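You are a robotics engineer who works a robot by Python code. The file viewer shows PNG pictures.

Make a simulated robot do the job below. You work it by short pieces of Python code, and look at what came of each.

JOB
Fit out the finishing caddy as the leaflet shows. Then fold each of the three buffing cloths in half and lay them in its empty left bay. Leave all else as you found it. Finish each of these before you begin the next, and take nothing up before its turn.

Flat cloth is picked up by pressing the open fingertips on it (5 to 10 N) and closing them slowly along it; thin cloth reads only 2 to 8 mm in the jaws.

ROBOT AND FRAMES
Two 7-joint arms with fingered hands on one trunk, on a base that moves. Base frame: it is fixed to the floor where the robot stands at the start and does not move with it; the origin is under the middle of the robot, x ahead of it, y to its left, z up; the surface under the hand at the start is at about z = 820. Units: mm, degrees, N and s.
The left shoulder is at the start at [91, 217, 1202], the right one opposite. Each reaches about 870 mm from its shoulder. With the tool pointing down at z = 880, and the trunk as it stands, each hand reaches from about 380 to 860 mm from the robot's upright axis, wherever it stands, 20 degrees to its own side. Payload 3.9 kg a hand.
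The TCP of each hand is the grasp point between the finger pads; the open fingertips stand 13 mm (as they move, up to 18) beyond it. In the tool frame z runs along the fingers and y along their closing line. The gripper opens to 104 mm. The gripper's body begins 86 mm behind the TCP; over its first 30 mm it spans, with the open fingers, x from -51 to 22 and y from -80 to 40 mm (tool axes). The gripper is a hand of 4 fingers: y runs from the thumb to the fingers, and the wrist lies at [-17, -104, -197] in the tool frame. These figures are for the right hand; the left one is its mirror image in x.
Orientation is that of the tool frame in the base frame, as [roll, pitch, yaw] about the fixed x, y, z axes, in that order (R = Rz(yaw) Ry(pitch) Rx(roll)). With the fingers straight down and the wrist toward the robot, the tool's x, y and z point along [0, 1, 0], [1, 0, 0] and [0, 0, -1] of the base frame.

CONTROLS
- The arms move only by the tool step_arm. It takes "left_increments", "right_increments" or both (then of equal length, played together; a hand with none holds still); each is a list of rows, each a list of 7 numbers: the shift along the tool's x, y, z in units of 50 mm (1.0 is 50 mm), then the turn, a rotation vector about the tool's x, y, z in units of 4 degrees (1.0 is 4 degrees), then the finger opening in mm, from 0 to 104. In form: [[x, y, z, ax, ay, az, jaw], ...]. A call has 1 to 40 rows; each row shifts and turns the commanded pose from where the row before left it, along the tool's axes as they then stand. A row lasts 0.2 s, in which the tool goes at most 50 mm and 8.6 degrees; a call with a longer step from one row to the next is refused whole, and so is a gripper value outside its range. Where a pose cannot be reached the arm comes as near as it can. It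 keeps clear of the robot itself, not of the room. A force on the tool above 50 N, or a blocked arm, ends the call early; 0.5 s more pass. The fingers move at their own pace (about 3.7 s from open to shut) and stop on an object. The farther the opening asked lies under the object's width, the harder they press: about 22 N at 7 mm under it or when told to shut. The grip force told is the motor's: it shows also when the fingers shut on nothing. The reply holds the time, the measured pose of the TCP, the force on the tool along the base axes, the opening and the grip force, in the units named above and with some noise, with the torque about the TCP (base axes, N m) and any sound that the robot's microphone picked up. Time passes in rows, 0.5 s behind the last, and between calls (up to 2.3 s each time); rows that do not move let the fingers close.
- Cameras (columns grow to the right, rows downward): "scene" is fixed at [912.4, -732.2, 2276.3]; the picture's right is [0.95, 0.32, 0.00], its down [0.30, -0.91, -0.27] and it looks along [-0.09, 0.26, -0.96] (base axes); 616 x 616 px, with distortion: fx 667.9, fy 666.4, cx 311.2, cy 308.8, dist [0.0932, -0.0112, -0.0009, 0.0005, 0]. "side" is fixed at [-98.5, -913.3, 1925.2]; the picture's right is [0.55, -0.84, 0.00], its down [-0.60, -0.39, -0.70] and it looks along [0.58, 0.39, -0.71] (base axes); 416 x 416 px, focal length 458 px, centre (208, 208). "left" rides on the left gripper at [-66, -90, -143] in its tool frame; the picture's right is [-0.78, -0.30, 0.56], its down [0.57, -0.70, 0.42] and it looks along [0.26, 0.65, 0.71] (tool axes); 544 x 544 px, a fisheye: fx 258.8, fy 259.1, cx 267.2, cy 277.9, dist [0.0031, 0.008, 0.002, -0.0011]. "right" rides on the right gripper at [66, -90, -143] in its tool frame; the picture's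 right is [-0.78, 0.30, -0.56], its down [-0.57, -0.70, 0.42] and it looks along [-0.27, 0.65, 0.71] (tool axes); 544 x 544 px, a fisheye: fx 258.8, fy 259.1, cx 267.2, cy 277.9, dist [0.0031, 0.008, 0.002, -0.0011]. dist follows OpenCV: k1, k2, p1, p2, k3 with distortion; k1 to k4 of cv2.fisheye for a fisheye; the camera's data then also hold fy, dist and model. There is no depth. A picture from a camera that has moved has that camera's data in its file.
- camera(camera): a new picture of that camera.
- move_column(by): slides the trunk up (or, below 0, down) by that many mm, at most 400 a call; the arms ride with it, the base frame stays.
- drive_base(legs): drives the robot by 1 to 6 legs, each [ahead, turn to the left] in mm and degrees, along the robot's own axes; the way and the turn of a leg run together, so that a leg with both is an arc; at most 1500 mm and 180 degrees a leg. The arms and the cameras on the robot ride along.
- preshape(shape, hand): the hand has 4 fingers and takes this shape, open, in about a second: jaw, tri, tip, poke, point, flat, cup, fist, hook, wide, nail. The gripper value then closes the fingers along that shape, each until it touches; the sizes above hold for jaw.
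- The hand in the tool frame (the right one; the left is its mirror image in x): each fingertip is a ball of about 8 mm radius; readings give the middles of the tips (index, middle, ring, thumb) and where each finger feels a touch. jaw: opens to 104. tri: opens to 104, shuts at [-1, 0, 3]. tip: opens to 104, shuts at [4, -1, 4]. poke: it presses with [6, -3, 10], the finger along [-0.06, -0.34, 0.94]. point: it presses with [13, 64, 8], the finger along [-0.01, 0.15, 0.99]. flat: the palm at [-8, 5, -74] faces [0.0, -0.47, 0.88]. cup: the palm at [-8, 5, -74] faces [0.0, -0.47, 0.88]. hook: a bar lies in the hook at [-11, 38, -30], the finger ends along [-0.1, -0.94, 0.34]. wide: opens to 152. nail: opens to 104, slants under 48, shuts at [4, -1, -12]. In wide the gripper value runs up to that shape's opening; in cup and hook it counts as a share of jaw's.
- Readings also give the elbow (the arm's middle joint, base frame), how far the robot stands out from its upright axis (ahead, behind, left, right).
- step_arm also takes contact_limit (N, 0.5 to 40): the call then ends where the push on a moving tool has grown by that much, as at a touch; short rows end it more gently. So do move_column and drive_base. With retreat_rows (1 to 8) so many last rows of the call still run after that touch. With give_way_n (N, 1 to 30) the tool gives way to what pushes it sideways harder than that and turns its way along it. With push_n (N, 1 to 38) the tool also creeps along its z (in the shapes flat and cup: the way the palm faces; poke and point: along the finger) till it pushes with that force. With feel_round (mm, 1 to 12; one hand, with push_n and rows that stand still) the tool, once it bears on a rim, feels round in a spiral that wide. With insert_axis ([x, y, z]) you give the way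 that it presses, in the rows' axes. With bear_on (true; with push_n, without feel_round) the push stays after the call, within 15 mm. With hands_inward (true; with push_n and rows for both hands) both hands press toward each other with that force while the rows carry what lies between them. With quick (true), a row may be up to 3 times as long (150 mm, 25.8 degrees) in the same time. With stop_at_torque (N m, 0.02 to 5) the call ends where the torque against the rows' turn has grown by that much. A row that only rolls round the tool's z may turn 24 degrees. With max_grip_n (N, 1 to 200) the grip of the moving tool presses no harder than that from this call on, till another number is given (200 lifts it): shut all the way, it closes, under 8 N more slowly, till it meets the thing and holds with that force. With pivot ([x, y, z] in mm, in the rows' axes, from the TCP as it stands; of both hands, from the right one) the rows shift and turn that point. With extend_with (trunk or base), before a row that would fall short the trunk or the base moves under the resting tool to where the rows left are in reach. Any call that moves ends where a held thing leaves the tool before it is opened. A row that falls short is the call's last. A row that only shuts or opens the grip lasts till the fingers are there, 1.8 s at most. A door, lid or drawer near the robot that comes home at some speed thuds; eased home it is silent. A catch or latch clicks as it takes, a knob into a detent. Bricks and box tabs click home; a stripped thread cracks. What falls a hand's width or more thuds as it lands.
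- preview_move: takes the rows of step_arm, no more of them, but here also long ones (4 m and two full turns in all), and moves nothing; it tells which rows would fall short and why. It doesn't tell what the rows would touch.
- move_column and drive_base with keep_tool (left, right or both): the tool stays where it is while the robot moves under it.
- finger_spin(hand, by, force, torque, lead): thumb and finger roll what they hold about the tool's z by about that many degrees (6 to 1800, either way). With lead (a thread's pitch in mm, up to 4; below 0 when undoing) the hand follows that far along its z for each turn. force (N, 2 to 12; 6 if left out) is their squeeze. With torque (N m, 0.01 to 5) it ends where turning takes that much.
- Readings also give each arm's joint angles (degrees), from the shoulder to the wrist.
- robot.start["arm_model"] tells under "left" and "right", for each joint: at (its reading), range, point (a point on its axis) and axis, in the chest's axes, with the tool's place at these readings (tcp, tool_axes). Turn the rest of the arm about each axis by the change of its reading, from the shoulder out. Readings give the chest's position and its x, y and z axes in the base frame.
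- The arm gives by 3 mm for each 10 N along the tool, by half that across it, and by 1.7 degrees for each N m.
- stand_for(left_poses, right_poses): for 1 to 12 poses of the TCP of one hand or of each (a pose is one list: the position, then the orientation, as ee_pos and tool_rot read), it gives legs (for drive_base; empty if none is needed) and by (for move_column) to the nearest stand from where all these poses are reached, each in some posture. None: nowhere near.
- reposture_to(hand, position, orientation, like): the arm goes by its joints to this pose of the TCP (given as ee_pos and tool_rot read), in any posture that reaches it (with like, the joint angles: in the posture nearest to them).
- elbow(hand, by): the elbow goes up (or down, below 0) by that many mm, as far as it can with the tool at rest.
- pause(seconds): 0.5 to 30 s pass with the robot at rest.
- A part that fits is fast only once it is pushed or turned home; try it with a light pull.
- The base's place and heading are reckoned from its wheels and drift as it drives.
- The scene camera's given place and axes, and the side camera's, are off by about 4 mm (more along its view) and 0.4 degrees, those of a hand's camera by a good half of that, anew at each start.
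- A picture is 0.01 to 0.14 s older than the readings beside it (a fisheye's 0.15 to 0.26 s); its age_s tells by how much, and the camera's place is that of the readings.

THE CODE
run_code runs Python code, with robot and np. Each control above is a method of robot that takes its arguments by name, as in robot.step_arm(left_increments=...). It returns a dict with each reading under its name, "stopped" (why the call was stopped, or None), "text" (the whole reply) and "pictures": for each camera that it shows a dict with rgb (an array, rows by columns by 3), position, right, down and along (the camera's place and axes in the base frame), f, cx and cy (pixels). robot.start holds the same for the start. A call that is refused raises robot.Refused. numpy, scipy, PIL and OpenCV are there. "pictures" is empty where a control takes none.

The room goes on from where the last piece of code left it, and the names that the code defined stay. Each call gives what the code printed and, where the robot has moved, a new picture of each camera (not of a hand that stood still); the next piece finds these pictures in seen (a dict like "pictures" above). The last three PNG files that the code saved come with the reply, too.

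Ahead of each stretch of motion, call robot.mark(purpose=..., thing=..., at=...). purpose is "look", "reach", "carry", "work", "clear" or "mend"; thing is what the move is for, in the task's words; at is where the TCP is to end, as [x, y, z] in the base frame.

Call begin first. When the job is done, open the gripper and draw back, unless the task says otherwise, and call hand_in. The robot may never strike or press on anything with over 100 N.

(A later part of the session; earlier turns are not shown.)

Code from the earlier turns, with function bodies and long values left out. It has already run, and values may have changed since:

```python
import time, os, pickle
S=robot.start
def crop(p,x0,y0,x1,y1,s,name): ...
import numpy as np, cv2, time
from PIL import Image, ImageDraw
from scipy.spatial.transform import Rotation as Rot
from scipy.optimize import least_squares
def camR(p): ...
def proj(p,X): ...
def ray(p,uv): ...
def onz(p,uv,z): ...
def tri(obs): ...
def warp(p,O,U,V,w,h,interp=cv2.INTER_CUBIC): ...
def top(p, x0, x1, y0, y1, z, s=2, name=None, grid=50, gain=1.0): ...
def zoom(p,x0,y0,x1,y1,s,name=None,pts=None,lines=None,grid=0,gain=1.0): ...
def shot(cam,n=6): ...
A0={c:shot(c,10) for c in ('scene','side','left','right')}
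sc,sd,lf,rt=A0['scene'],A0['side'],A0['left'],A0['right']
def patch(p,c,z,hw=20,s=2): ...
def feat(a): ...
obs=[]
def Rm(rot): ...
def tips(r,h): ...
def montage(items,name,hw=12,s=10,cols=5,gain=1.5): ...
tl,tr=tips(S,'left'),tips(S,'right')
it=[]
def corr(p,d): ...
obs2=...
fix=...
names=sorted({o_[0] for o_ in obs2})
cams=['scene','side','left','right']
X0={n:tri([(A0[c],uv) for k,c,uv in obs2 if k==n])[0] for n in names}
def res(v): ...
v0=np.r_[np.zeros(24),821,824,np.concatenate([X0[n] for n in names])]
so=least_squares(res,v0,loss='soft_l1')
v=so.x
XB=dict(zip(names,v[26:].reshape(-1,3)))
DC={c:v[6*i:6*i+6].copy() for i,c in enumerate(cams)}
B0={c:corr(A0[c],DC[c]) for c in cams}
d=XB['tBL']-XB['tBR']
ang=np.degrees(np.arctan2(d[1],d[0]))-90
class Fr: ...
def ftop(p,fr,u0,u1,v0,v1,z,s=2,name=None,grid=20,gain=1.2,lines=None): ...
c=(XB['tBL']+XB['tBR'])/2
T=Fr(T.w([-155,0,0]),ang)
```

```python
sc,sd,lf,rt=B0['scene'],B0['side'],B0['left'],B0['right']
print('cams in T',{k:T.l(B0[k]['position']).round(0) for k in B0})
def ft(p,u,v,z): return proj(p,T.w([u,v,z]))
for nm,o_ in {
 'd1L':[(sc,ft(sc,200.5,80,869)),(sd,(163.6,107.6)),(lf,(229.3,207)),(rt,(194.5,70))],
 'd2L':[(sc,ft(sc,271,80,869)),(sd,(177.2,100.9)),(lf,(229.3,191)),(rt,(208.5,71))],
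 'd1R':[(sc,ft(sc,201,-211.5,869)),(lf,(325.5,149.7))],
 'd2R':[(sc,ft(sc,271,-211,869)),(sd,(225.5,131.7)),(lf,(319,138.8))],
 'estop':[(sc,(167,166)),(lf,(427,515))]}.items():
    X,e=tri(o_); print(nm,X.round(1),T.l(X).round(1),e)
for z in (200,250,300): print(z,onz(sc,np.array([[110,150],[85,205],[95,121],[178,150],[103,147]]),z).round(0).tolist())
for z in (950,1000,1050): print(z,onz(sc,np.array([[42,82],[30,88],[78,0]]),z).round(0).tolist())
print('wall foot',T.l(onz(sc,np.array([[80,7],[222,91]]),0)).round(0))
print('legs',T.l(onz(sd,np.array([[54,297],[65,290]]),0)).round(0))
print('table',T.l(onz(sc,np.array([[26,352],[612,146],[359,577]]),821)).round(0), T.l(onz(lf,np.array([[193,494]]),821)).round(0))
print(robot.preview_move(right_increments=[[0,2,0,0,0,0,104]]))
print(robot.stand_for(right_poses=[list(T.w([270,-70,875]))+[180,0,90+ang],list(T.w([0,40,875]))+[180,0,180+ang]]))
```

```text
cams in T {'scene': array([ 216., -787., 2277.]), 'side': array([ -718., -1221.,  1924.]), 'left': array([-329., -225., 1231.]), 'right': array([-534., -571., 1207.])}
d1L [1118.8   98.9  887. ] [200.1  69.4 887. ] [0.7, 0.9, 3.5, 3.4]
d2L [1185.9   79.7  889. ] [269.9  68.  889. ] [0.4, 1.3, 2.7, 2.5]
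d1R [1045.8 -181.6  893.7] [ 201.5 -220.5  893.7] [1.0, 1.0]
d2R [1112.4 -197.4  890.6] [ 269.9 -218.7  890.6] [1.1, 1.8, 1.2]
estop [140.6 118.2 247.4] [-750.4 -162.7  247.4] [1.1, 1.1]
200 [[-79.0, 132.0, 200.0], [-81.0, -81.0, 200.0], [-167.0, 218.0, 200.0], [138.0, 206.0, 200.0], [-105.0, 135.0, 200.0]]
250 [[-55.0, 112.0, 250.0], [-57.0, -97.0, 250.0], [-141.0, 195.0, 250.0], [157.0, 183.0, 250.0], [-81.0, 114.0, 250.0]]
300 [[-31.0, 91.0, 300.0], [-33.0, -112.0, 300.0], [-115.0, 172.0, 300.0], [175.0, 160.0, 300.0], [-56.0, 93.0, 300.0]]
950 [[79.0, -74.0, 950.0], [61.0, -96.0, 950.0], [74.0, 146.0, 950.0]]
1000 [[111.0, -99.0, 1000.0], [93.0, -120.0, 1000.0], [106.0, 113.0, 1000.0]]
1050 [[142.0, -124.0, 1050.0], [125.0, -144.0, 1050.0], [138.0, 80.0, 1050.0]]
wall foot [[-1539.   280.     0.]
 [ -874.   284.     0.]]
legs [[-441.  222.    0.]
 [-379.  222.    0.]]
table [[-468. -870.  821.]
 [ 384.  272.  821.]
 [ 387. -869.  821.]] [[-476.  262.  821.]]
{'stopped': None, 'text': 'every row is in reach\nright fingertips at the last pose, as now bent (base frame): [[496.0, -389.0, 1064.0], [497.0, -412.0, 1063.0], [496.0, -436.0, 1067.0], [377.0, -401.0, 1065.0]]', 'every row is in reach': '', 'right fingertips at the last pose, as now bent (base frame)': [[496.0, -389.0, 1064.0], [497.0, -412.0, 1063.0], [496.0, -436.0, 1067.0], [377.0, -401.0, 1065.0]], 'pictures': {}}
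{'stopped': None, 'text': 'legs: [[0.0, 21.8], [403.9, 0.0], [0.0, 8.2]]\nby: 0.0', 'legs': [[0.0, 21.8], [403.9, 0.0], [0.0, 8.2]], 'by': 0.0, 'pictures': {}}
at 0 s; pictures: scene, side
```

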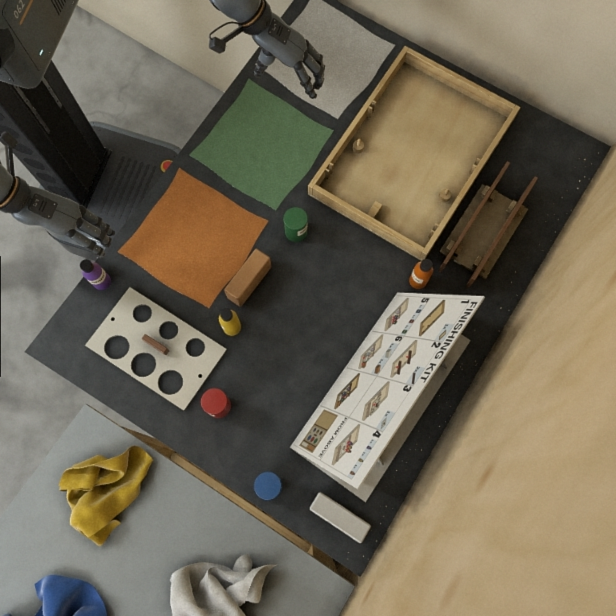

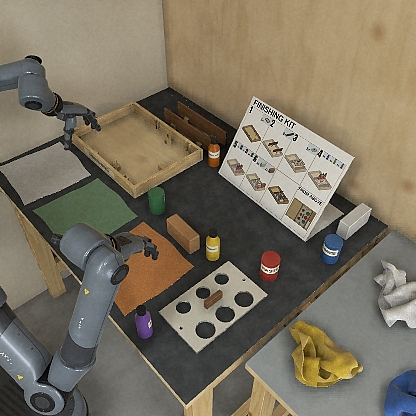

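```python
AM=S['arm_model']
def rodr(a,t):
    K=np.array([[0,-a[2],a[1]],[a[2],0,-a[0]],[-a[1],a[0],0]]); return np.eye(3)+np.sin(t)*K+(1-np.cos(t))*K@K
class Arm:
    def __init__(s,h):
        m=AM[h]; s.h=h; s.q0=np.array(m['at']); s.rg=np.array(m['range']); s.P=np.array(m['point']); s.A=np.array(m['axis']); s.A/=np.linalg.norm(s.A,axis=1)[:,None]
        s.t=np.array(m['tcp']); s.R0=np.array(m['tool_axes']).T
        U,_,Vt=np.linalg.svd(s.R0); s.R0=U@Vt
    def fk(s,q):
        R=np.eye(3); t=np.zeros(3); Ps=[]; As=[]
        for i in range(7):
            p=R@s.P[i]+t; a=R@s.A[i]; Ps.append(p); As.append(a)
            Ri=rodr(a,np.radians(q[i]-s.q0[i])); R=Ri@R; t=Ri@(t-p)+p
        return R@s.t+t,R@s.R0,np.array(Ps),np.array(As)
    def ik(s,p,R,q,it=60,qn=None,kn=0.0):
        q=np.array(q,float)
        for k in range(it):
            x,Rc,Ps,As=s.fk(q)
            e=np.r_[p-x,Rot.from_matrix(R@Rc.T).as_rotvec()*300]
            J=np.r_[np.cross(As,x-Ps).T,As.T*300]
            if np.linalg.norm(e)<0.05 and (kn==0 or k>15): break
            free=np.ones(7,bool)
            for _ in range(3):
                Jf=J*free; Jp=Jf.T@np.linalg.inv(Jf@Jf.T+100*np.eye(6))
                dq=np.degrees(Jp@e)
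                if kn and k<it-10: dq+=(np.eye(7)-Jp@Jf)@(kn*(qn-q)*free)
                bad=((q<=s.rg[:,0])&(dq<0))|((q>=s.rg[:,1])&(dq>0))
                if not (bad&free).any(): break
                free&=~bad
            m=np.abs(dq).max()
            if m>15: dq*=15/m
            q=np.clip(q+dq,s.rg[:,0],s.rg[:,1])
        x,Rc,Ps,As=s.fk(q)
        return q,np.linalg.norm(np.r_[p-x,Rot.from_matrix(R@Rc.T).as_rotvec()*300]),Ps
ARM={h:Arm(h) for h in('left','right')}
for h in ARM:
    a=ARM[h]; x,R,Ps,As=a.fk(a.q0); print(h,(R.T@(Ps[5]-x)).round(1),(R.T@(Ps[6]-x)).round(1),(R.T@As[6]).round(3))
    q=a.q0.copy(); 
    for e in (2,10,20,30,45,60,90,144):
        q[3]=e; Ps=a.fk(q)[2]; print(e,np.linalg.norm(Ps[5]-Ps[1]).round(0),end='; ')
    print()
ftop(sc,T,-480,380,-900,-200,821,1.5,'a.png',grid=50)
ftop(sd,T,-480,380,-900,-200,821,1.5,'b.png',grid=50)
```

```text
left [  16.8 -104.4 -196.5] [  16.8  -71.4 -152.5] [ 0.    -0.602 -0.799]
2 633.0; 10 631.0; 20 625.0; 30 614.0; 45 589.0; 60 553.0; 90 456.0; 144 211.0; 
right [ -16.8 -104.4 -196.6] [ -16.8  -71.4 -152.7] [0.    0.602 0.799]
2 633.0; 10 631.0; 20 625.0; 30 614.0; 45 589.0; 60 554.0; 90 456.0; 144 212.0;
at 0 s; pictures: a.png, b.png
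```

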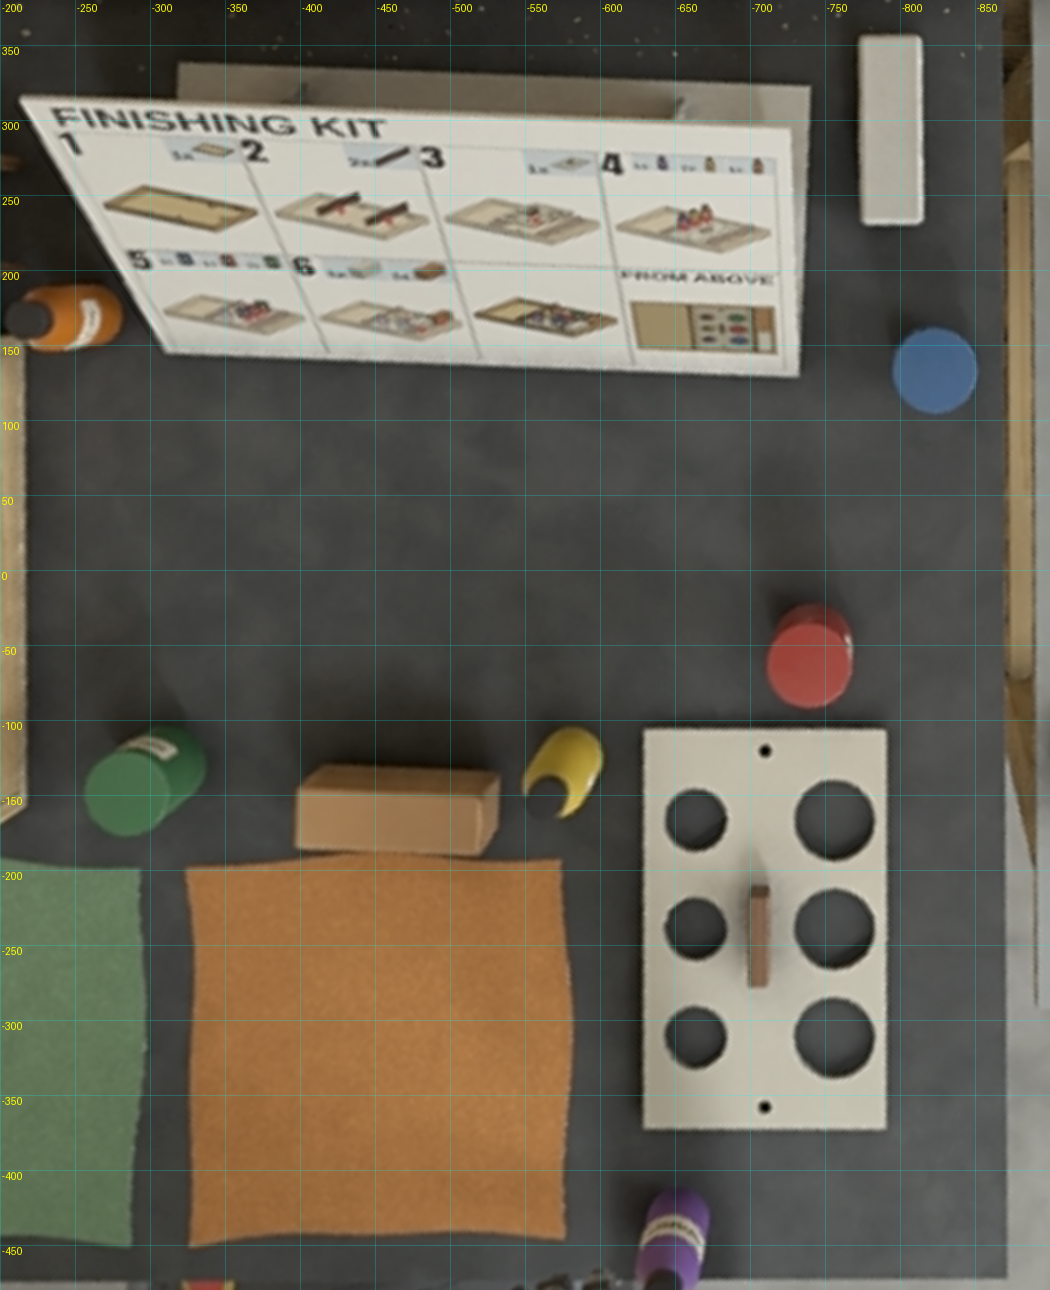

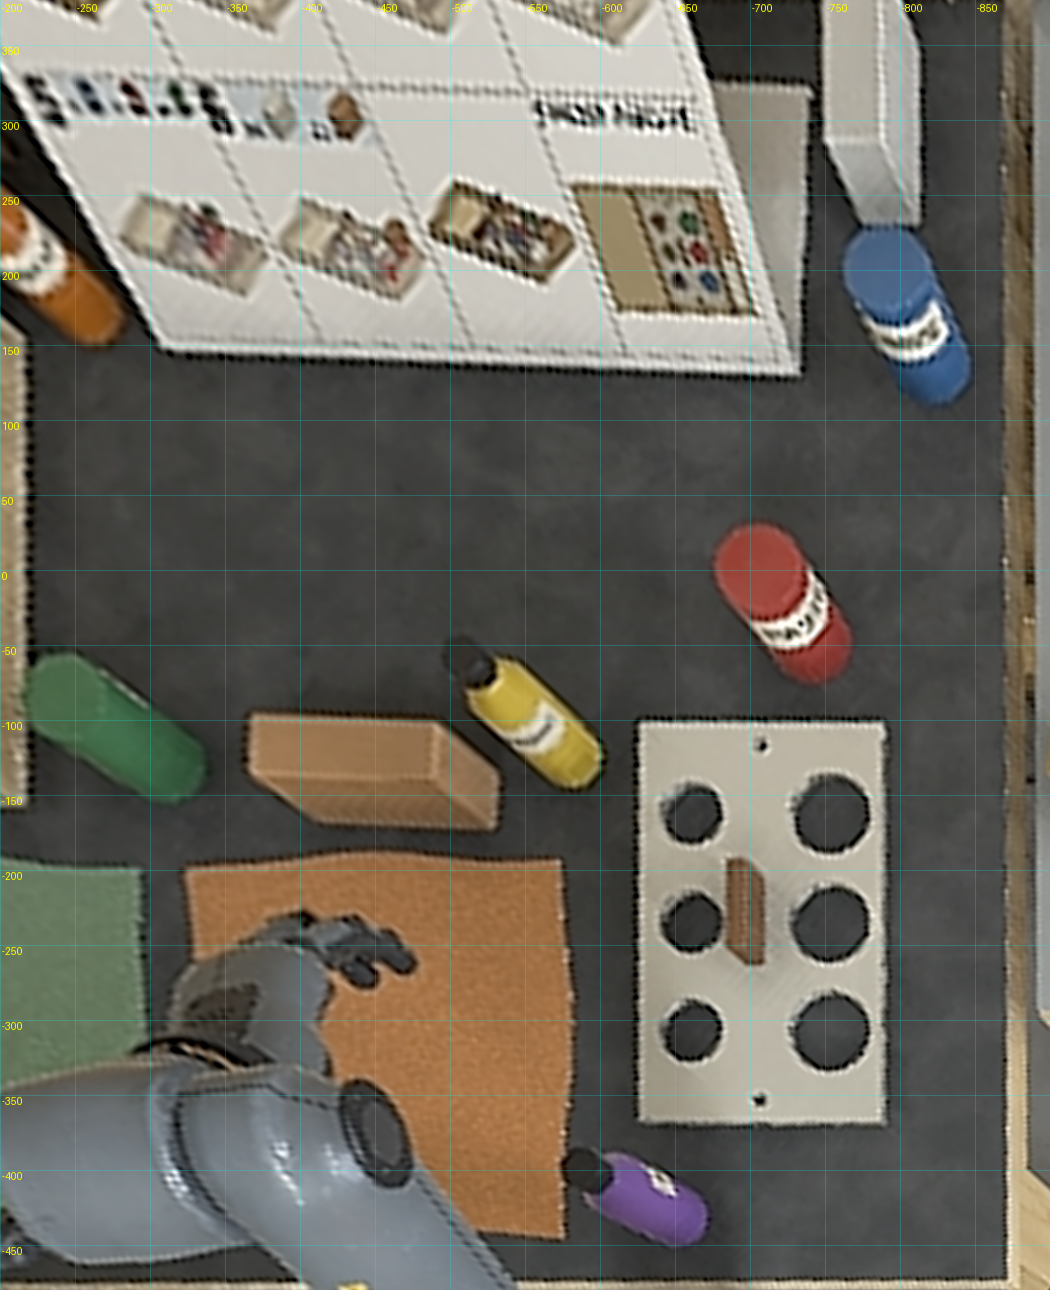

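```python
def Rt(psi,tilt=0,lean=0):
    # tool orientation in the T frame: psi = heading of tool y; tilt about tool y; lean about tool x
    R0=np.array([[0,1,0],[1,0,0],[0,0,-1.]]).T
    return Rot.from_euler('z',psi,degrees=True).as_matrix()@R0@Rot.from_euler('y',tilt,degrees=True).as_matrix()@Rot.from_euler('x',lean,degrees=True).as_matrix()
def inchest(st,p,R):
    Rz=Rot.from_euler('z',st[2],degrees=True).as_matrix()
    return Rz.T@(np.array(p,float)-[st[0],st[1],1183+st[3]]),Rz.T@R
def sols(h,st,p,R,n=40,seed=0):
    a=ARM[h]; rng=np.random.default_rng(seed); pc,Rc=inchest(st,p,R); out=[]
    Rz=Rot.from_euler('z',st[2],degrees=True).as_matrix()
    for i in range(n):
        q,e,Ps=a.ik(pc,Rc,rng.uniform(a.rg[:,0],a.rg[:,1]),40)
        if e<1: out.append((q,min((q-a.rg[:,0]).min(),(a.rg[:,1]-q).min()),Rz@Ps[3]+[st[0],st[1],1183+st[3]]))
    return out
def follow(h,st,q,path,verbose=True):
    a=ARM[h]; Rz=Rot.from_euler('z',st[2],degrees=True).as_matrix()
    for nm,p,R in path:
        pc,Rc=inchest(st,p,R); x,R0,_,_=a.fk(q); rv=Rot.from_matrix(Rc@R0.T).as_rotvec()
        n=int(max(np.linalg.norm(pc-x)/30,np.degrees(np.linalg.norm(rv))/8,1))+1; em=0
        for k in range(1,n+1):
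            q,e,Ps=a.ik(x+(pc-x)*k/n,Rot.from_rotvec(rv*k/n).as_matrix()@R0,q,30); em=max(em,e)
        if verbose: print('%-10s'%nm,q.round(0),'err %.0f/%.0f'%(e,em),'elbow',(Rz@Ps[3]+[st[0],st[1],1183+st[3]]).round(0))
    return q
st=(-540,-400,-10,0)
qL=follow('left',st,ARM['left'].q0,[('d1',(200,-75,875),Rt(0)),('up',(200,-75,960),Rt(0)),('s1',(0,40,880),Rt(-90)),('up',(0,40,960),Rt(-90)),('d2',(270,-75,875),Rt(0)),('up',(270,-75,960),Rt(0)),('s2',(0,-151,880),Rt(-90)),('plate',(-239,-709,845),Rt(-90)),('plate in',(0,-55,875),Rt(-90)),('orange',(170,-260,900),Rt(-20)),('green',(-128,-312,880),Rt(-50))])
print()
qR=follow('right',st,ARM['right'].q0,[('fw',(-150,-600,1000),Rt(20)),('plate',(-239,-709,845),Rt(90)),('in',(0,-55,875),Rt(90)),('yellow',(-125,-582,900),Rt(20)),('purple',(-430,-650,900),Rt(60)),('blue',(137,-821,880),Rt(0))])
```

```text
d1         [  51.   74.  -61.   62.  -96.   40. -168.] err 0/0 elbow [-226.   20. 1160.]
up         [  57.   79.  -59.   67.  -94.   48. -167.] err 0/0 elbow [-234.   28. 1194.]
s1         [  84.   69. -147.   40. -164.  -87. -128.] err 41/143 elbow [-189.  -17. 1222.]
up         [  86.   67. -147.   27. -164. -101. -122.] err 62/62 elbow [-184.  -25. 1228.]
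d2         [  89.   48. -147.   38. -164.  -23.  -38.] err 57/57 elbow [-137. -113. 1212.]
up         [  79.   40. -147.    2. -164.  -51.  -30.] err 79/79 elbow [-135. -131. 1154.]
s2         [  71.   37. -147.    2. -153. -102. -107.] err 129/129 elbow [-144. -134. 1113.]
plate      [  86.  -23. -147.    2. -164.  -67.  -56.] err 201/201 elbow [-239. -414. 1106.]
plate in   [  87.  -23. -147.    2. -164. -103.  -61.] err 630/630 elbow [-239. -415. 1110.]
orange     [ 113.   50. -147.   84. -164.   -1.  -50.] err 49/445 elbow [-157. -132. 1324.]
green      [ 122.   80. -144.  134. -135.   17. -118.] err 0/2 elbow [-243.  -10. 1341.]

fw         [  12.   15.    7.  137. -145.  112.  172.] err 0/7 elbow [-431. -719.  916.]
plate      [  -7.   30.   12.  110. -109.  110.   91.] err 0/0 elbow [-546. -779.  935.]
in         [  97.  -23. -130.   20.    2.   40.  112.] err 68/68 elbow [-251. -471. 1149.]
yellow     [ 115.   72. -147.  139.    9.  -30.  107.] err 0/0 elbow [-353. -853. 1331.]
purple     [  77.  147. -144.  144.  -63.   39.   78.] err 48/51 elbow [-698. -816. 1281.]
blue       [  94.   53. -137.   58.  -16.   18.  150.] err 0/0 elbow [-270. -817. 1243.]
at 0 s; pictures: none, as the robot has not moved
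```

```python
def show(h,st,p,R,n=60):
    L=sols(h,st,p,R,n); L.sort(key=lambda t:(np.sign(t[0][5]),t[0][2]))
    last=None
    for q,m,e in L:
        if last is not None and np.abs(q-last).max()<18: continue
        last=q; print('  ',q.round(0),'margin %.0f'%m,'elbow',e.round(0))
for nm,h,p,R in [('d2','left',(270,-75,875),Rt(0)),('s1 -90','left',(0,40,880),Rt(-90)),('s1 +90','left',(0,40,880),Rt(90)),('s2 +90','left',(0,-151,880),Rt(90)),('plate','left',(-239,-709,845),Rt(-90))]:
    print(nm); show(h,st,p,R)
st2=(-520,-330,30,0)
for nm,h,p,R in [('d1','right',(200,-75,875),Rt(0)),('d2','right',(270,-75,875),Rt(0)),('s1','right',(0,40,880),Rt(90)),('s2','right',(0,-151,880),Rt(90)),('plate','right',(-239,-709,845),Rt(90))]:
    print(nm); show(h,st2,p,R)
```

```text
[-272.   33. 1300.]
   [ 33.  95. -58. 114.  58. -89. 137.] margin 26 elbow [-313.   74. 1208.]
   [   3.   62.  -11.  108.   29. -110.  115.] margin 5 elbow [-347.   49. 1046.]
   [-54. 147.  11. 109.  88. -55. 145.] margin 0 elbow [-250.  -42. 1340.]
   [  10.   24.   11.  100.  -17. -112.   80.] margin 3 elbow [-330.  -88.  931.]
   [  18.    8.   25.   97.  -38. -104.   66.] margin 11 elbow [-305. -170.  921.]
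   [-66. 132.  30. 108.  77. -68. 143.] margin 0 elbow [-277.   14. 1301.]
   [  22.    2.   31.   96.  -45. -100.   61.] margin 15 elbow [-294. -200.  925.]
   [ 35. -10.  50.  95. -61. -88.  52.] margin 13 elbow [-263. -270.  955.]
   [ 74. -18. 100.  94. -92. -58.  44.] margin 5 elbow [-197. -355. 1081.]
   [ 105.   -2.  144.   96. -135.  -29.   61.] margin 3 elbow [-158. -338. 1231.]
   [ 113.   86. -147.   92. -100.   67.  -55.] margin 0 elbow [-254.   16. 1310.]
   [  91.   94. -117.   94. -109.   76.  -57.] margin 30 elbow [-276.   44. 1273.]
   [  28.   91.  -40.   95. -122.   91.  -65.] margin 24 elbow [-309.   73. 1193.]
   [   4.   54.   11.   99. -164.  112.  -91.] margin 0 elbow [-344.   33. 1022.]
   [-57. 147.  12.  86. -79.  55. -59.] margin 0 elbow [-245.  -40. 1331.]
   [  31.  -10.   56.  113.  124.   91. -146.] margin 13 elbow [-278. -259.  942.]
   [ 117.   15.  146.  110.   40.   16. -135.] margin 1 elbow [-156. -278. 1318.]
s2 +90
   [ 117.   59. -145.  119.   90.  -70.  166.] margin 2 elbow [-182.  -94. 1343.]
   [ 102.   71. -126.  120.   81.  -84.  165.] margin 7 elbow [-191.  -38. 1293.]
   [  53.   74.  -70.  119.   62. -109.  157.] margin 6 elbow [-223.   17. 1161.]
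   [  22.  -18.   15.   98.  -61. -107.   74.] margin 5 elbow [-325. -301.  933.]
   [ 116.   57. -147.   97.  -81.   69.  -35.] margin 0 elbow [-175. -105. 1340.]
   [  96.   70. -117.   98.  -99.   86.  -35.] margin 29 elbow [-187.  -36. 1277.]
   [  53.   72.  -60.  100. -122.  109.  -44.] margin 6 elbow [-217.   11. 1159.]
   [  17.   -9.   17.  116.  123.  115. -122.] margin 0 elbow [-330. -254.  916.]
plate
   [ 142.  -14. -130.   82. -102.  -14. -100.] margin 9 elbow [-301. -443. 1333.]
   [ 116.    4. -125.   94.   -3.   -5.  130.] margin 22 elbow [-184. -362. 1287.]
   [ 113.    6. -123.   98.   16.   -9.  108.] margin 24 elbow [-175. -353. 1279.]
   [ 135.   -8. -121.   86. -139.   -2.  -73.] margin 15 elbow [-267. -424. 1331.]
   [ 110.    8. -120.  100.   28.  -13.   92.] margin 27 elbow [-166. -342. 1267.]
   [ 82.  14. -98. 104.  48. -38.  46.] margin 37 elbow [-139. -280. 1147.]
   [ 55.  10. -79. 102.  41. -59.  23.] margin 33 elbow [-187. -256. 1023.]
   [ 23.  -9. -60.  98.  21. -78.  -6.] margin 14 elbow [-329. -292.  928.]
   [ 144.  -14. -124.  100.  147.   16.   11.] margin 9 elbow [-312. -445. 1340.]
   [ 135.   -8. -119.   90. -157.    1.  -55.] margin 7 elbow [-266. -423. 1332.]
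   [ 113.    5. -117.   84.  -68.    9. -169.] margin 3 elbow [-177. -357. 1274.]
   [  74.   12.  -81.   85. -112.   44. -170.] margin 2 elbow [-147. -277. 1110.]
   [  44.    3.  -56.   87. -136.   66.  172.] margin 0 elbow [-226. -266.  982.]
   [  20.  -13.  -40.   89. -157.   79.  151.] margin 7 elbow [-337. -299.  928.]
d1
   [ 104.   24. -137.   68.   88.  -41.  105.] margin 10 elbow [ -86. -330. 1258.]
   [ 73.  33. -82.  65.  47. -68.  90.] margin 47 elbow [ -59. -401. 1136.]
   [ 61.  27. -60.  62.  30. -75.  79.] margin 40 elbow [ -79. -395. 1080.]
   [ 51.   2. -15.  52. -12. -77.  56.] margin 25 elbow [-150. -331. 1022.]
   [ 54. -11.  11.  48. -35. -71.  47.] margin 12 elbow [-183. -291. 1029.]
   [ 58. -18.  30.  46. -50. -66.  42.] margin 5 elbow [-199. -267. 1044.]
   [  98.  -23.  133.   46. -130.  -37.   42.] margin 0 elbow [-213. -211. 1166.]
   [ 103.   21. -147.   45.  -59.   39. -109.] margin 0 elbow [ -90. -319. 1249.]
   [  93.   29. -113.   44.  -94.   52. -106.] margin 34 elbow [ -67. -357. 1215.]
   [  69.   30.  -54.   48. -144.   71. -116.] margin 20 elbow [ -65. -393. 1122.]
   [  59.   23.  -31.   52. -164.   76. -125.] margin 0 elbow [ -83. -388. 1076.]
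   [  51.    4.    6.   59.  162.   77. -143.] margin 2 elbow [-139. -346. 1022.]
   [ 109.  -15.  147.   66.   61.   27. -167.] margin 0 elbow [-197. -216. 1223.]
d2
   [  90.   11. -143.   27.  118.  -43.   71.] margin 4 elbow [-107. -294. 1167.]
   [  86.   17. -118.   31.   89.  -48.   76.] margin 29 elbow [ -92. -315. 1162.]
   [ 77.  16. -85.  27.  59. -56.  70.] margin 25 elbow [ -96. -320. 1131.]
   [ 75.  10. -64.  17.  42. -56.  64.] margin 15 elbow [-115. -299. 1121.]
   [  74.    6.   40.   17.  136.   56. -144.] margin 15 elbow [ -97. -317. 1134.]
   [  89.    3.  129.   23.   52.   43. -148.] margin 18 elbow [-107. -295. 1163.]
s1
   [ 117.   11. -142.   65. -156.  -23.  -62.] margin 5 elbow [-146. -270. 1301.]
   [ 111.   21. -127.   74.  160.  -16.  -33.] margin 4 elbow [-110. -308. 1293.]
   [  91.   34. -102.   83.   97.  -26.    5.] margin 45 elbow [ -59. -377. 1221.]
   [ 70.  33. -74.  82.  76. -45.   3.] margin 56 elbow [ -60. -405. 1126.]
   [ 51.  19. -44.  80.  54. -65.  -8.] margin 42 elbow [-110. -389. 1029.]
   [ 42.  -9. -13.  74.  24. -81. -28.] margin 14 elbow [-206. -318.  985.]
   [ 114.   19. -147.   80.   57.   17.   76.] margin 0 elbow [-116. -303. 1299.]
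   [ 106.   26. -137.   74.   20.   16.  103.] margin 10 elbow [ -87. -334. 1273.]
   [ 100.   29. -127.   68.  -10.   20.  124.] margin 20 elbow [ -72. -352. 1248.]
   [ 72.  31. -74.  59. -82.  44. 153.] margin 19 elbow [ -62. -393. 1131.]
   [  57.   23.  -44.   59. -109.   59.  152.] margin 20 elbow [ -89. -390. 1062.]
   [  50.   12.  -24.   60. -128.   69.  146.] margin 26 elbow [-124. -373. 1021.]
   [  44.   -3.   -1.   64. -151.   78.  136.] margin 13 elbow [-178. -337.  992.]
s2
   [ 121.   46. -141.  102. -164.  -12.  -80.] margin 0 elbow [ -91. -424. 1359.]
   [ 118.   51. -136.  108.  163.   -7.  -51.] margin 1 elbow [ -82. -449. 1350.]
   [ 81.  71. -98. 117.  81. -26.   6.] margin 27 elbow [ -59. -565. 1228.]
   [ 34.  55. -43. 116.  68. -59.  -6.] margin 28 elbow [-101. -587. 1057.]
   [ 18.   8.  -9. 111.  36. -96. -31.] margin 19 elbow [-229. -450.  919.]
   [  20.  -12.    2.  108.   19. -103.  -46.] margin 11 elbow [-277. -370.  925.]
   [ 110.   60. -142.  111.   31.    5.   67.] margin 5 elbow [ -66. -497. 1316.]
   [ 106.   62. -138.  107.    4.    9.   91.] margin 9 elbow [ -62. -508. 1303.]
   [  96.   66. -123.  100.  -35.   17.  125.] margin 24 elbow [ -56. -532. 1268.]
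   [  85.   68. -108.   97.  -55.   24.  139.] margin 33 elbow [ -55. -551. 1236.]
   [ 49.  63. -58.  95. -87.  47. 152.] margin 20 elbow [ -74. -583. 1119.]
   [  35.   53.  -37.   94. -100.   60.  151.] margin 21 elbow [ -98. -577. 1054.]
   [  19.   10.    4.   97. -139.   93.  131.] margin 22 elbow [-213. -462.  925.]
   [  21.  -12.   21.  101. -162.  103.  114.] margin 2 elbow [-270. -374.  925.]
plate
   [  50.  147. -122.  121.  163.  -51. -139.] margin 0 elbow [-354. -720. 1351.]
   [  10.  135.  -96.  116. -164.  -52. -164.] margin 0 elbow [-251. -693. 1365.]
   [  -9.  134.  -83.  115. -153.  -55. -172.] margin 0 elbow [-218. -679. 1360.]
   [ -59.  140.  -50.  109. -127.  -68.  172.] margin 0 elbow [-140. -629. 1319.]
   [-66.  20.  54. 129. 100. -97. -96.] margin 0 elbow [-550. -688. 1079.]
   [ 125.   84.  127.  106. -134.  -64.  172.] margin 0 elbow [-139. -648. 1331.]
   [  60.   40.  134.  106.  -82. -115.  156.] margin 0 elbow [ -64. -514. 1092.]
   [ 77.  56. 140. 105. -99. -96. 156.] margin 7 elbow [ -54. -554. 1187.]
   [  51.  147. -142.  115.  -13.   52.   19.] margin 0 elbow [-365. -723. 1344.]
   [-65. 144. -58. 127.  60.  71. -31.] margin 1 elbow [-129. -612. 1315.]
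   [-65.  22.  52. 107. -84.  97.  65.] margin 1 elbow [-541. -694. 1076.]
   [121.  81. 116. 123.  53.  65. -31.] margin 21 elbow [-133. -639. 1334.]
   [ 97.  70. 130. 125.  66.  79. -39.] margin 17 elbow [ -80. -593. 1277.]
   [ 63.  40. 135. 128.  88. 113. -46.] margin 2 elbow [ -59. -506. 1103.]
at 0 s; pictures: none, as the robot has not moved
```

```python
L=[robot.camera(camera='left') for i in range(4)]
for l in L: p=l['pictures']['left']; print(p['position'],p['right'],p['along'],p['age_s'],l['taken'])
print(np.std([l['pictures']['left']['rgb'].astype(float) for l in L],0).mean())
print(os.listdir('pics')[:10]); print(open('now.json').read()[:300] if False else '')
st=(-593,-348,-30,0)
show('left',st,(200,-75,960),Rt(0))
```

```text
[ 532.3  -49.8 1230.3] [-0.2981 -0.7706 -0.5633] [ 0.6467  0.2711 -0.7129] 0.203 
[ 532.3  -49.8 1230.3] [-0.2981 -0.7706 -0.5633] [ 0.6467  0.2711 -0.7129] 0.203 
[ 532.3  -49.8 1230.3] [-0.2981 -0.7706 -0.5633] [ 0.6467  0.2711 -0.7129] 0.203 
[ 532.3  -49.8 1230.3] [-0.2981 -0.7706 -0.5633] [ 0.6467  0.2711 -0.7129] 0.203 
2.9020018211792804
['001_scene.png', '032_left.json', '001_right.png', '025_left.png', '019_side.png', '014_side.png', '024_left.png', '009_scene.png', '048_left.png', '034_right.png']

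   [ 116.  100. -147.   91.   81.  -28.   49.] margin 0 elbow [-2.230e+02  1.000e+00  1.295e+03]
   [  91.  104. -118.   92.   78.  -33.   48.] margin 29 elbow [-229.   13. 1275.]
   [ 56. 104. -79.  92.  78. -36.  47.] margin 43 elbow [-233.   22. 1257.]
   [  6.  91. -15.  89.  68. -50.  40.] margin 55 elbow [-242.   40. 1185.]
   [-53. 147.   2.  79. 148. -14.  15.] margin 0 elbow [-199. -105. 1340.]
   [-52. 136.   9.  84. 112. -17.  39.] margin 11 elbow [-213.  -56. 1327.]
   [ 19.  44.  24.  84.  27. -83.  10.] margin 32 elbow [-220.  -72. 1006.]
   [-60. 125.  26.  84.  95. -25.  45.] margin 6 elbow [-225.  -17. 1299.]
   [ 27.  34.  34.  82.  14. -86.  -0.] margin 29 elbow [-205. -127.  994.]
   [ 86.  19. 106.  71. -59. -64. -50.] margin 41 elbow [-136. -310. 1185.]
   [102.  30. 130.  68. -83. -48. -56.] margin 17 elbow [-135. -284. 1271.]
   [ 101.  100. -134.   70.  -63.   30. -172.] margin 0 elbow [-218.    2. 1282.]
   [  43.  101.  -64.   69.  -78.   39. -167.] margin 5 elbow [-227.   21. 1241.]
   [  10.   88.  -11.   67.  -99.   52. -167.] margin 5 elbow [-234.   33. 1175.]
   [-56. 135.  -0.  70. -11.  19. 162.] margin 10 elbow [-212.  -48. 1316.]
   [   8.   76.    7.   68. -114.   62. -170.] margin 2 elbow [-235.   26. 1123.]
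   [-60. 130.  10.  67. -27.  22. 172.] margin 0 elbow [-216.  -32. 1304.]
   [  21.   42.   43.   74. -157.   83.  169.] margin 3 elbow [-216.  -74. 1009.]
   [ 71.  14. 101.  88. 141.  76. 119.] margin 23 elbow [-150. -304. 1104.]
   [101.  26. 131.  90. 117.  52.  98.] margin 16 elbow [-138. -302. 1257.]
at 0 s; pictures: none, as the robot has not moved
```

```python
def body(h,st,q):
    a=ARM[h]; x,R,Ps,As=a.fk(q); Rz=Rot.from_euler('z',st[2],degrees=True).as_matrix(); o=np.array([st[0],st[1],1183+st[3]])
    m=-1 if h=='left' else 1
    W=lambda p: Rz@p+o
    return dict(tcp=W(x),fing=W(x+R@[-12*m,68,3]),thumb=W(x+R@[0,-68,3]),cam=W(x+R@[66*m,-90,-143]),wrist=W(Ps[5]),elbow=W(Ps[3]))
q1=np.array([56,104,-79,92,78,-36,47.]); pc,Rc=inchest(st,(190,-75,980),Rt(0)); q1=ARM['left'].ik(pc,Rc,q1)[0]; print(q1.round(0))
for s_ in np.linspace(0,1,11):
    b=body('left',st,ARM['left'].q0+(q1-ARM['left'].q0)*s_); print({k:v_.round(0).astype(int).tolist() for k,v_ in b.items()})
print(T.l(XB['TL']),T.l(XB['TR']),T.l(XB['lBL']),T.l(XB['lBR']))
for s_ in np.linspace(0,1,6):
    th=14.85-44.85*s_; 
    stx=(-856+263*s_,-313-35*s_+25*np.sin(np.pi*s_),th,0)
    print({k:v_.round(0).astype(int).tolist() for k,v_ in body('right',stx,ARM['right'].q0).items()})
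```

```text
[ 57. 107. -78.  95.  79. -38.  46.]
{'tcp': [-46, -643, 1087], 'fing': [19, -666, 1084], 'thumb': [-105, -609, 1084], 'cam': [-157, -656, 1230], 'wrist': [-128, -577, 1284], 'elbow': [-120, -238, 1238]}
{'tcp': [-79, -656, 1089], 'fing': [-16, -670, 1065], 'thumb': [-142, -633, 1104], 'cam': [-123, -638, 1265], 'wrist': [-98, -543, 1281], 'elbow': [-117, -205, 1232]}
{'tcp': [-88, -666, 1125], 'fing': [-39, -673, 1077], 'thumb': [-143, -654, 1163], 'cam': [-62, -605, 1294], 'wrist': [-66, -506, 1279], 'elbow': [-118, -172, 1228]}
{'tcp': [-56, -664, 1176], 'fing': [-34, -671, 1111], 'thumb': [-90, -657, 1235], 'cam': [15, -551, 1300], 'wrist': [-32, -466, 1277], 'elbow': [-124, -139, 1225]}
{'tcp': [16, -638, 1220], 'fing': [7, -657, 1154], 'thumb': [12, -624, 1287], 'cam': [84, -479, 1276], 'wrist': [3, -421, 1272], 'elbow': [-133, -108, 1225]}
{'tcp': [110, -580, 1237], 'fing': [81, -620, 1189], 'thumb': [132, -548, 1293], 'cam': [126, -400, 1230], 'wrist': [37, -371, 1263], 'elbow': [-145, -79, 1226]}
{'tcp': [199, -491, 1219], 'fing': [172, -551, 1199], 'thumb': [228, -437, 1250], 'cam': [135, -326, 1179], 'wrist': [66, -315, 1250], 'elbow': [-160, -51, 1230]}
{'tcp': [260, -380, 1170], 'fing': [257, -448, 1178], 'thumb': [272, -313, 1172], 'cam': [120, -269, 1141], 'wrist': [88, -253, 1234], 'elbow': [-178, -27, 1236]}
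{'tcp': [278, -263, 1103], 'fing': [310, -319, 1126], 'thumb': [256, -201, 1086], 'cam': [101, -227, 1123], 'wrist': [99, -188, 1215], 'elbow': [-199, -5, 1244]}
{'tcp': [251, -157, 1036], 'fing': [313, -183, 1053], 'thumb': [197, -120, 1017], 'cam': [94, -189, 1121], 'wrist': [99, -122, 1195], 'elbow': [-221, 13, 1255]}
{'tcp': [190, -75, 980], 'fing': [258, -63, 977], 'thumb': [122, -75, 977], 'cam': [100, -141, 1123], 'wrist': [86, -58, 1176], 'elbow': [-244, 28, 1268]}
[ 296.78819027 -315.73062323 1084.45474357] [ 280.33481765 -738.21190284 1084.41906666] [ 139.07601309 -316.26055547  823.988523  ] [ 126.39625461 -736.19685867  821.71458504]
{'tcp': [-428, -614, 1065], 'fing': [-359, -608, 1063], 'thumb': [-493, -632, 1061], 'cam': [-533, -573, 1207], 'wrist': [-526, -656, 1261], 'elbow': [-691, -696, 963]}
{'tcp': [-427, -669, 1065], 'fing': [-358, -674, 1063], 'thumb': [-495, -677, 1061], 'cam': [-525, -612, 1207], 'wrist': [-531, -696, 1261], 'elbow': [-701, -709, 963]}
{'tcp': [-436, -722, 1065], 'fing': [-369, -737, 1063], 'thumb': [-504, -718, 1061], 'cam': [-524, -650, 1207], 'wrist': [-543, -731, 1261], 'elbow': [-712, -719, 963]}
{'tcp': [-452, -773, 1065], 'fing': [-388, -798, 1063], 'thumb': [-519, -758, 1061], 'cam': [-528, -688, 1207], 'wrist': [-559, -766, 1261], 'elbow': [-725, -726, 963]}
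{'tcp': [-475, -821, 1065], 'fing': [-416, -857, 1063], 'thumb': [-538, -797, 1061], 'cam': [-536, -726, 1207], 'wrist': [-579, -798, 1261], 'elbow': [-737, -733, 963]}
{'tcp': [-502, -864, 1065], 'fing': [-449, -908, 1063], 'thumb': [-561, -830, 1061], 'cam': [-547, -760, 1207], 'wrist': [-601, -824, 1261], 'elbow': [-747, -736, 963]}
at 0 s; pictures: none, as the robot has not moved
```

```python
def brief(r,hs=('left','right')):
    print('t',r['t'],'stopped:',r['stopped'],'| base',r['robot x, y, heading'],'chest z',r['chest position'][2])
    for h in hs:
        print(h,'pos',r[h+'_ee_pos'],'rot',r[h+'_tool_rot'],'F',r[h+'_ft_force'],'M',r[h+'_moment'],'w',r[h+'_width'],'gf',r[h+'_grasp_force'],'\n    q',r[h+'_joint angles'],'elbow T',T.l(r[h+'_elbow']).round(0),'tcp T',T.l(r[h+'_ee_pos']).round(1))
    known=('t:','left_','right_','trunk travel','robot x','stands out','chest ','at ')
    for l in r['text'].split('\n'):
        if l and not (l.startswith(known) and 'touch' not in l and 'mean' not in l): print('  >>',l)
robot.mark(purpose='reach',thing='dividers',at=T.w([-46,-643,1087]).round(0).tolist())
r=robot.drive_base(legs=[[272,-45]]); print(r['text']); R_=r
```

```text
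t: 3.0
left_ee_pos: [707.5, -524.4, 1087.2]
left_tool_rot: [-179.9, -0.5, 45.4]
left_ft_force: [-0.3, 0.2, 0.1]
left_moment: [-0.03, -0.04, 0.01]
left_width: 103.6
left_grasp_force: 0.1
left_shape: jaw
left_fingertips: [[-12.0, 58.6, 3.0], [11.2, 60.3, 3.7], [34.7, 59.7, 0.9], [-0.1, -60.2, 0.3]]
left_joint angles: [87.1, 46.9, -61.5, 85.6, -115.8, 82.2, -123.9]
left_elbow: [738.1, -114.0, 1238.1]
right_ee_pos: [210.8, -623.5, 1065.8]
right_tool_rot: [179.5, 0.4, 45.5]
right_ft_force: [0.3, 0.1, -0.1]
right_moment: [-0.01, 0.04, -0.02]
right_width: 103.6
right_grasp_force: 0.1
right_shape: jaw
right_fingertips: [[12.9, 58.4, 2.9], [-10.6, 60.4, 4.5], [-34.3, 59.1, -0.4], [-0.7, -60.0, 0.8]]
right_joint angles: [-4.8, 35.8, 58.3, 133.3, -117.3, 115.3, 172.6]
right_elbow: [6.1, -438.9, 964.1]
trunk travel left (down, up): [-636.0, 304.0]
robot x, y, heading: [250.9, -101.6, -44.5]
stands out: [700.0, 240.0, 400.0, 520.0]
chest position: [251.9, -101.1, 1183.3]
chest axes: [[0.7122, -0.702, 0.0002], [0.702, 0.7122, -0.0002], [0.0, 0.0002, 1.0]]
at 3 s; pictures: scene, right, left, side
```

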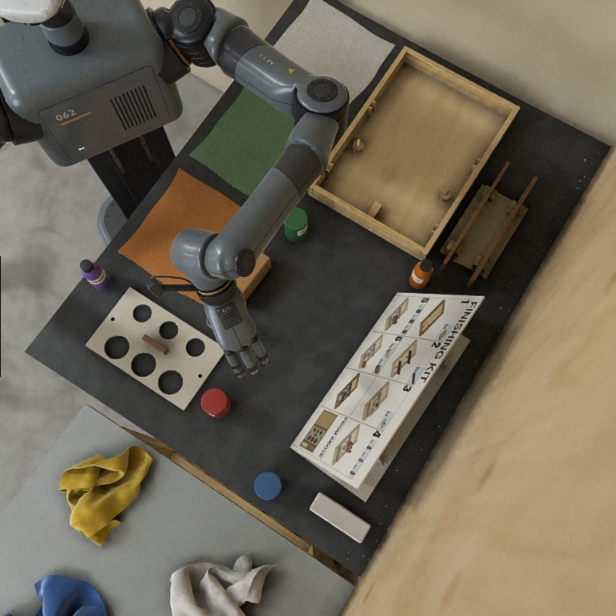

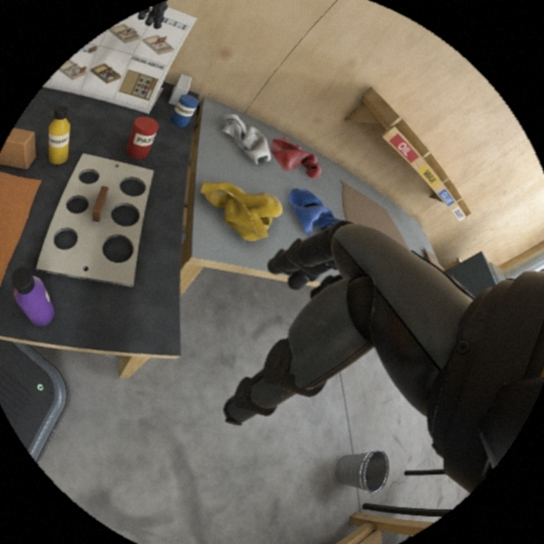

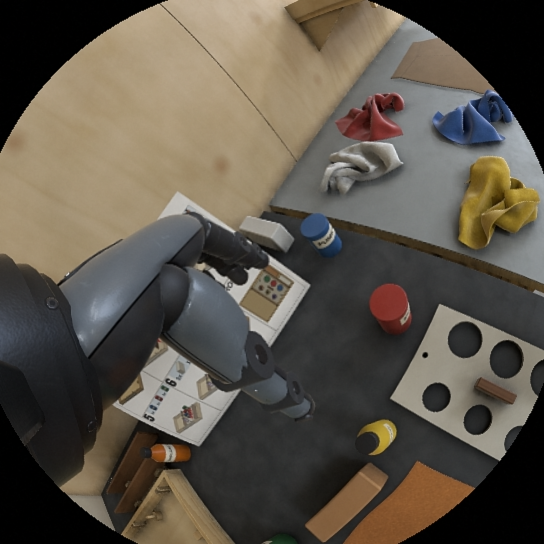

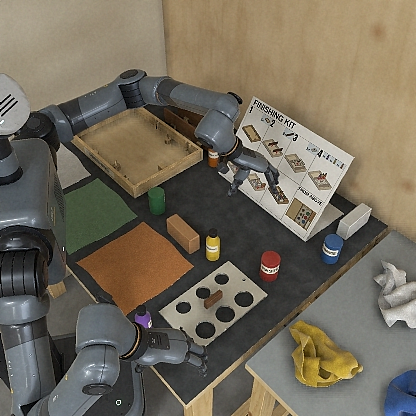

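```python
A1={c:shot(c,8) for c in cams}; R1=R_
O=XB['TL']; U=(XB['TR']-XB['TL'])/1400; V=(XB['lBL']-XB['TL'])/990
Image.fromarray(warp(A1['left'],O,U,V,1400,990,cv2.INTER_LANCZOS4)).save('a.png')
zoom(A1['left'],230,200,330,330,9,'b.png',gain=1.2)
Image.fromarray(warp(A1['right'],O,U,V,1400,990,cv2.INTER_LANCZOS4)).save('c.png')
```

```text
at 3 s; pictures: a.png, b.png, c.png
```

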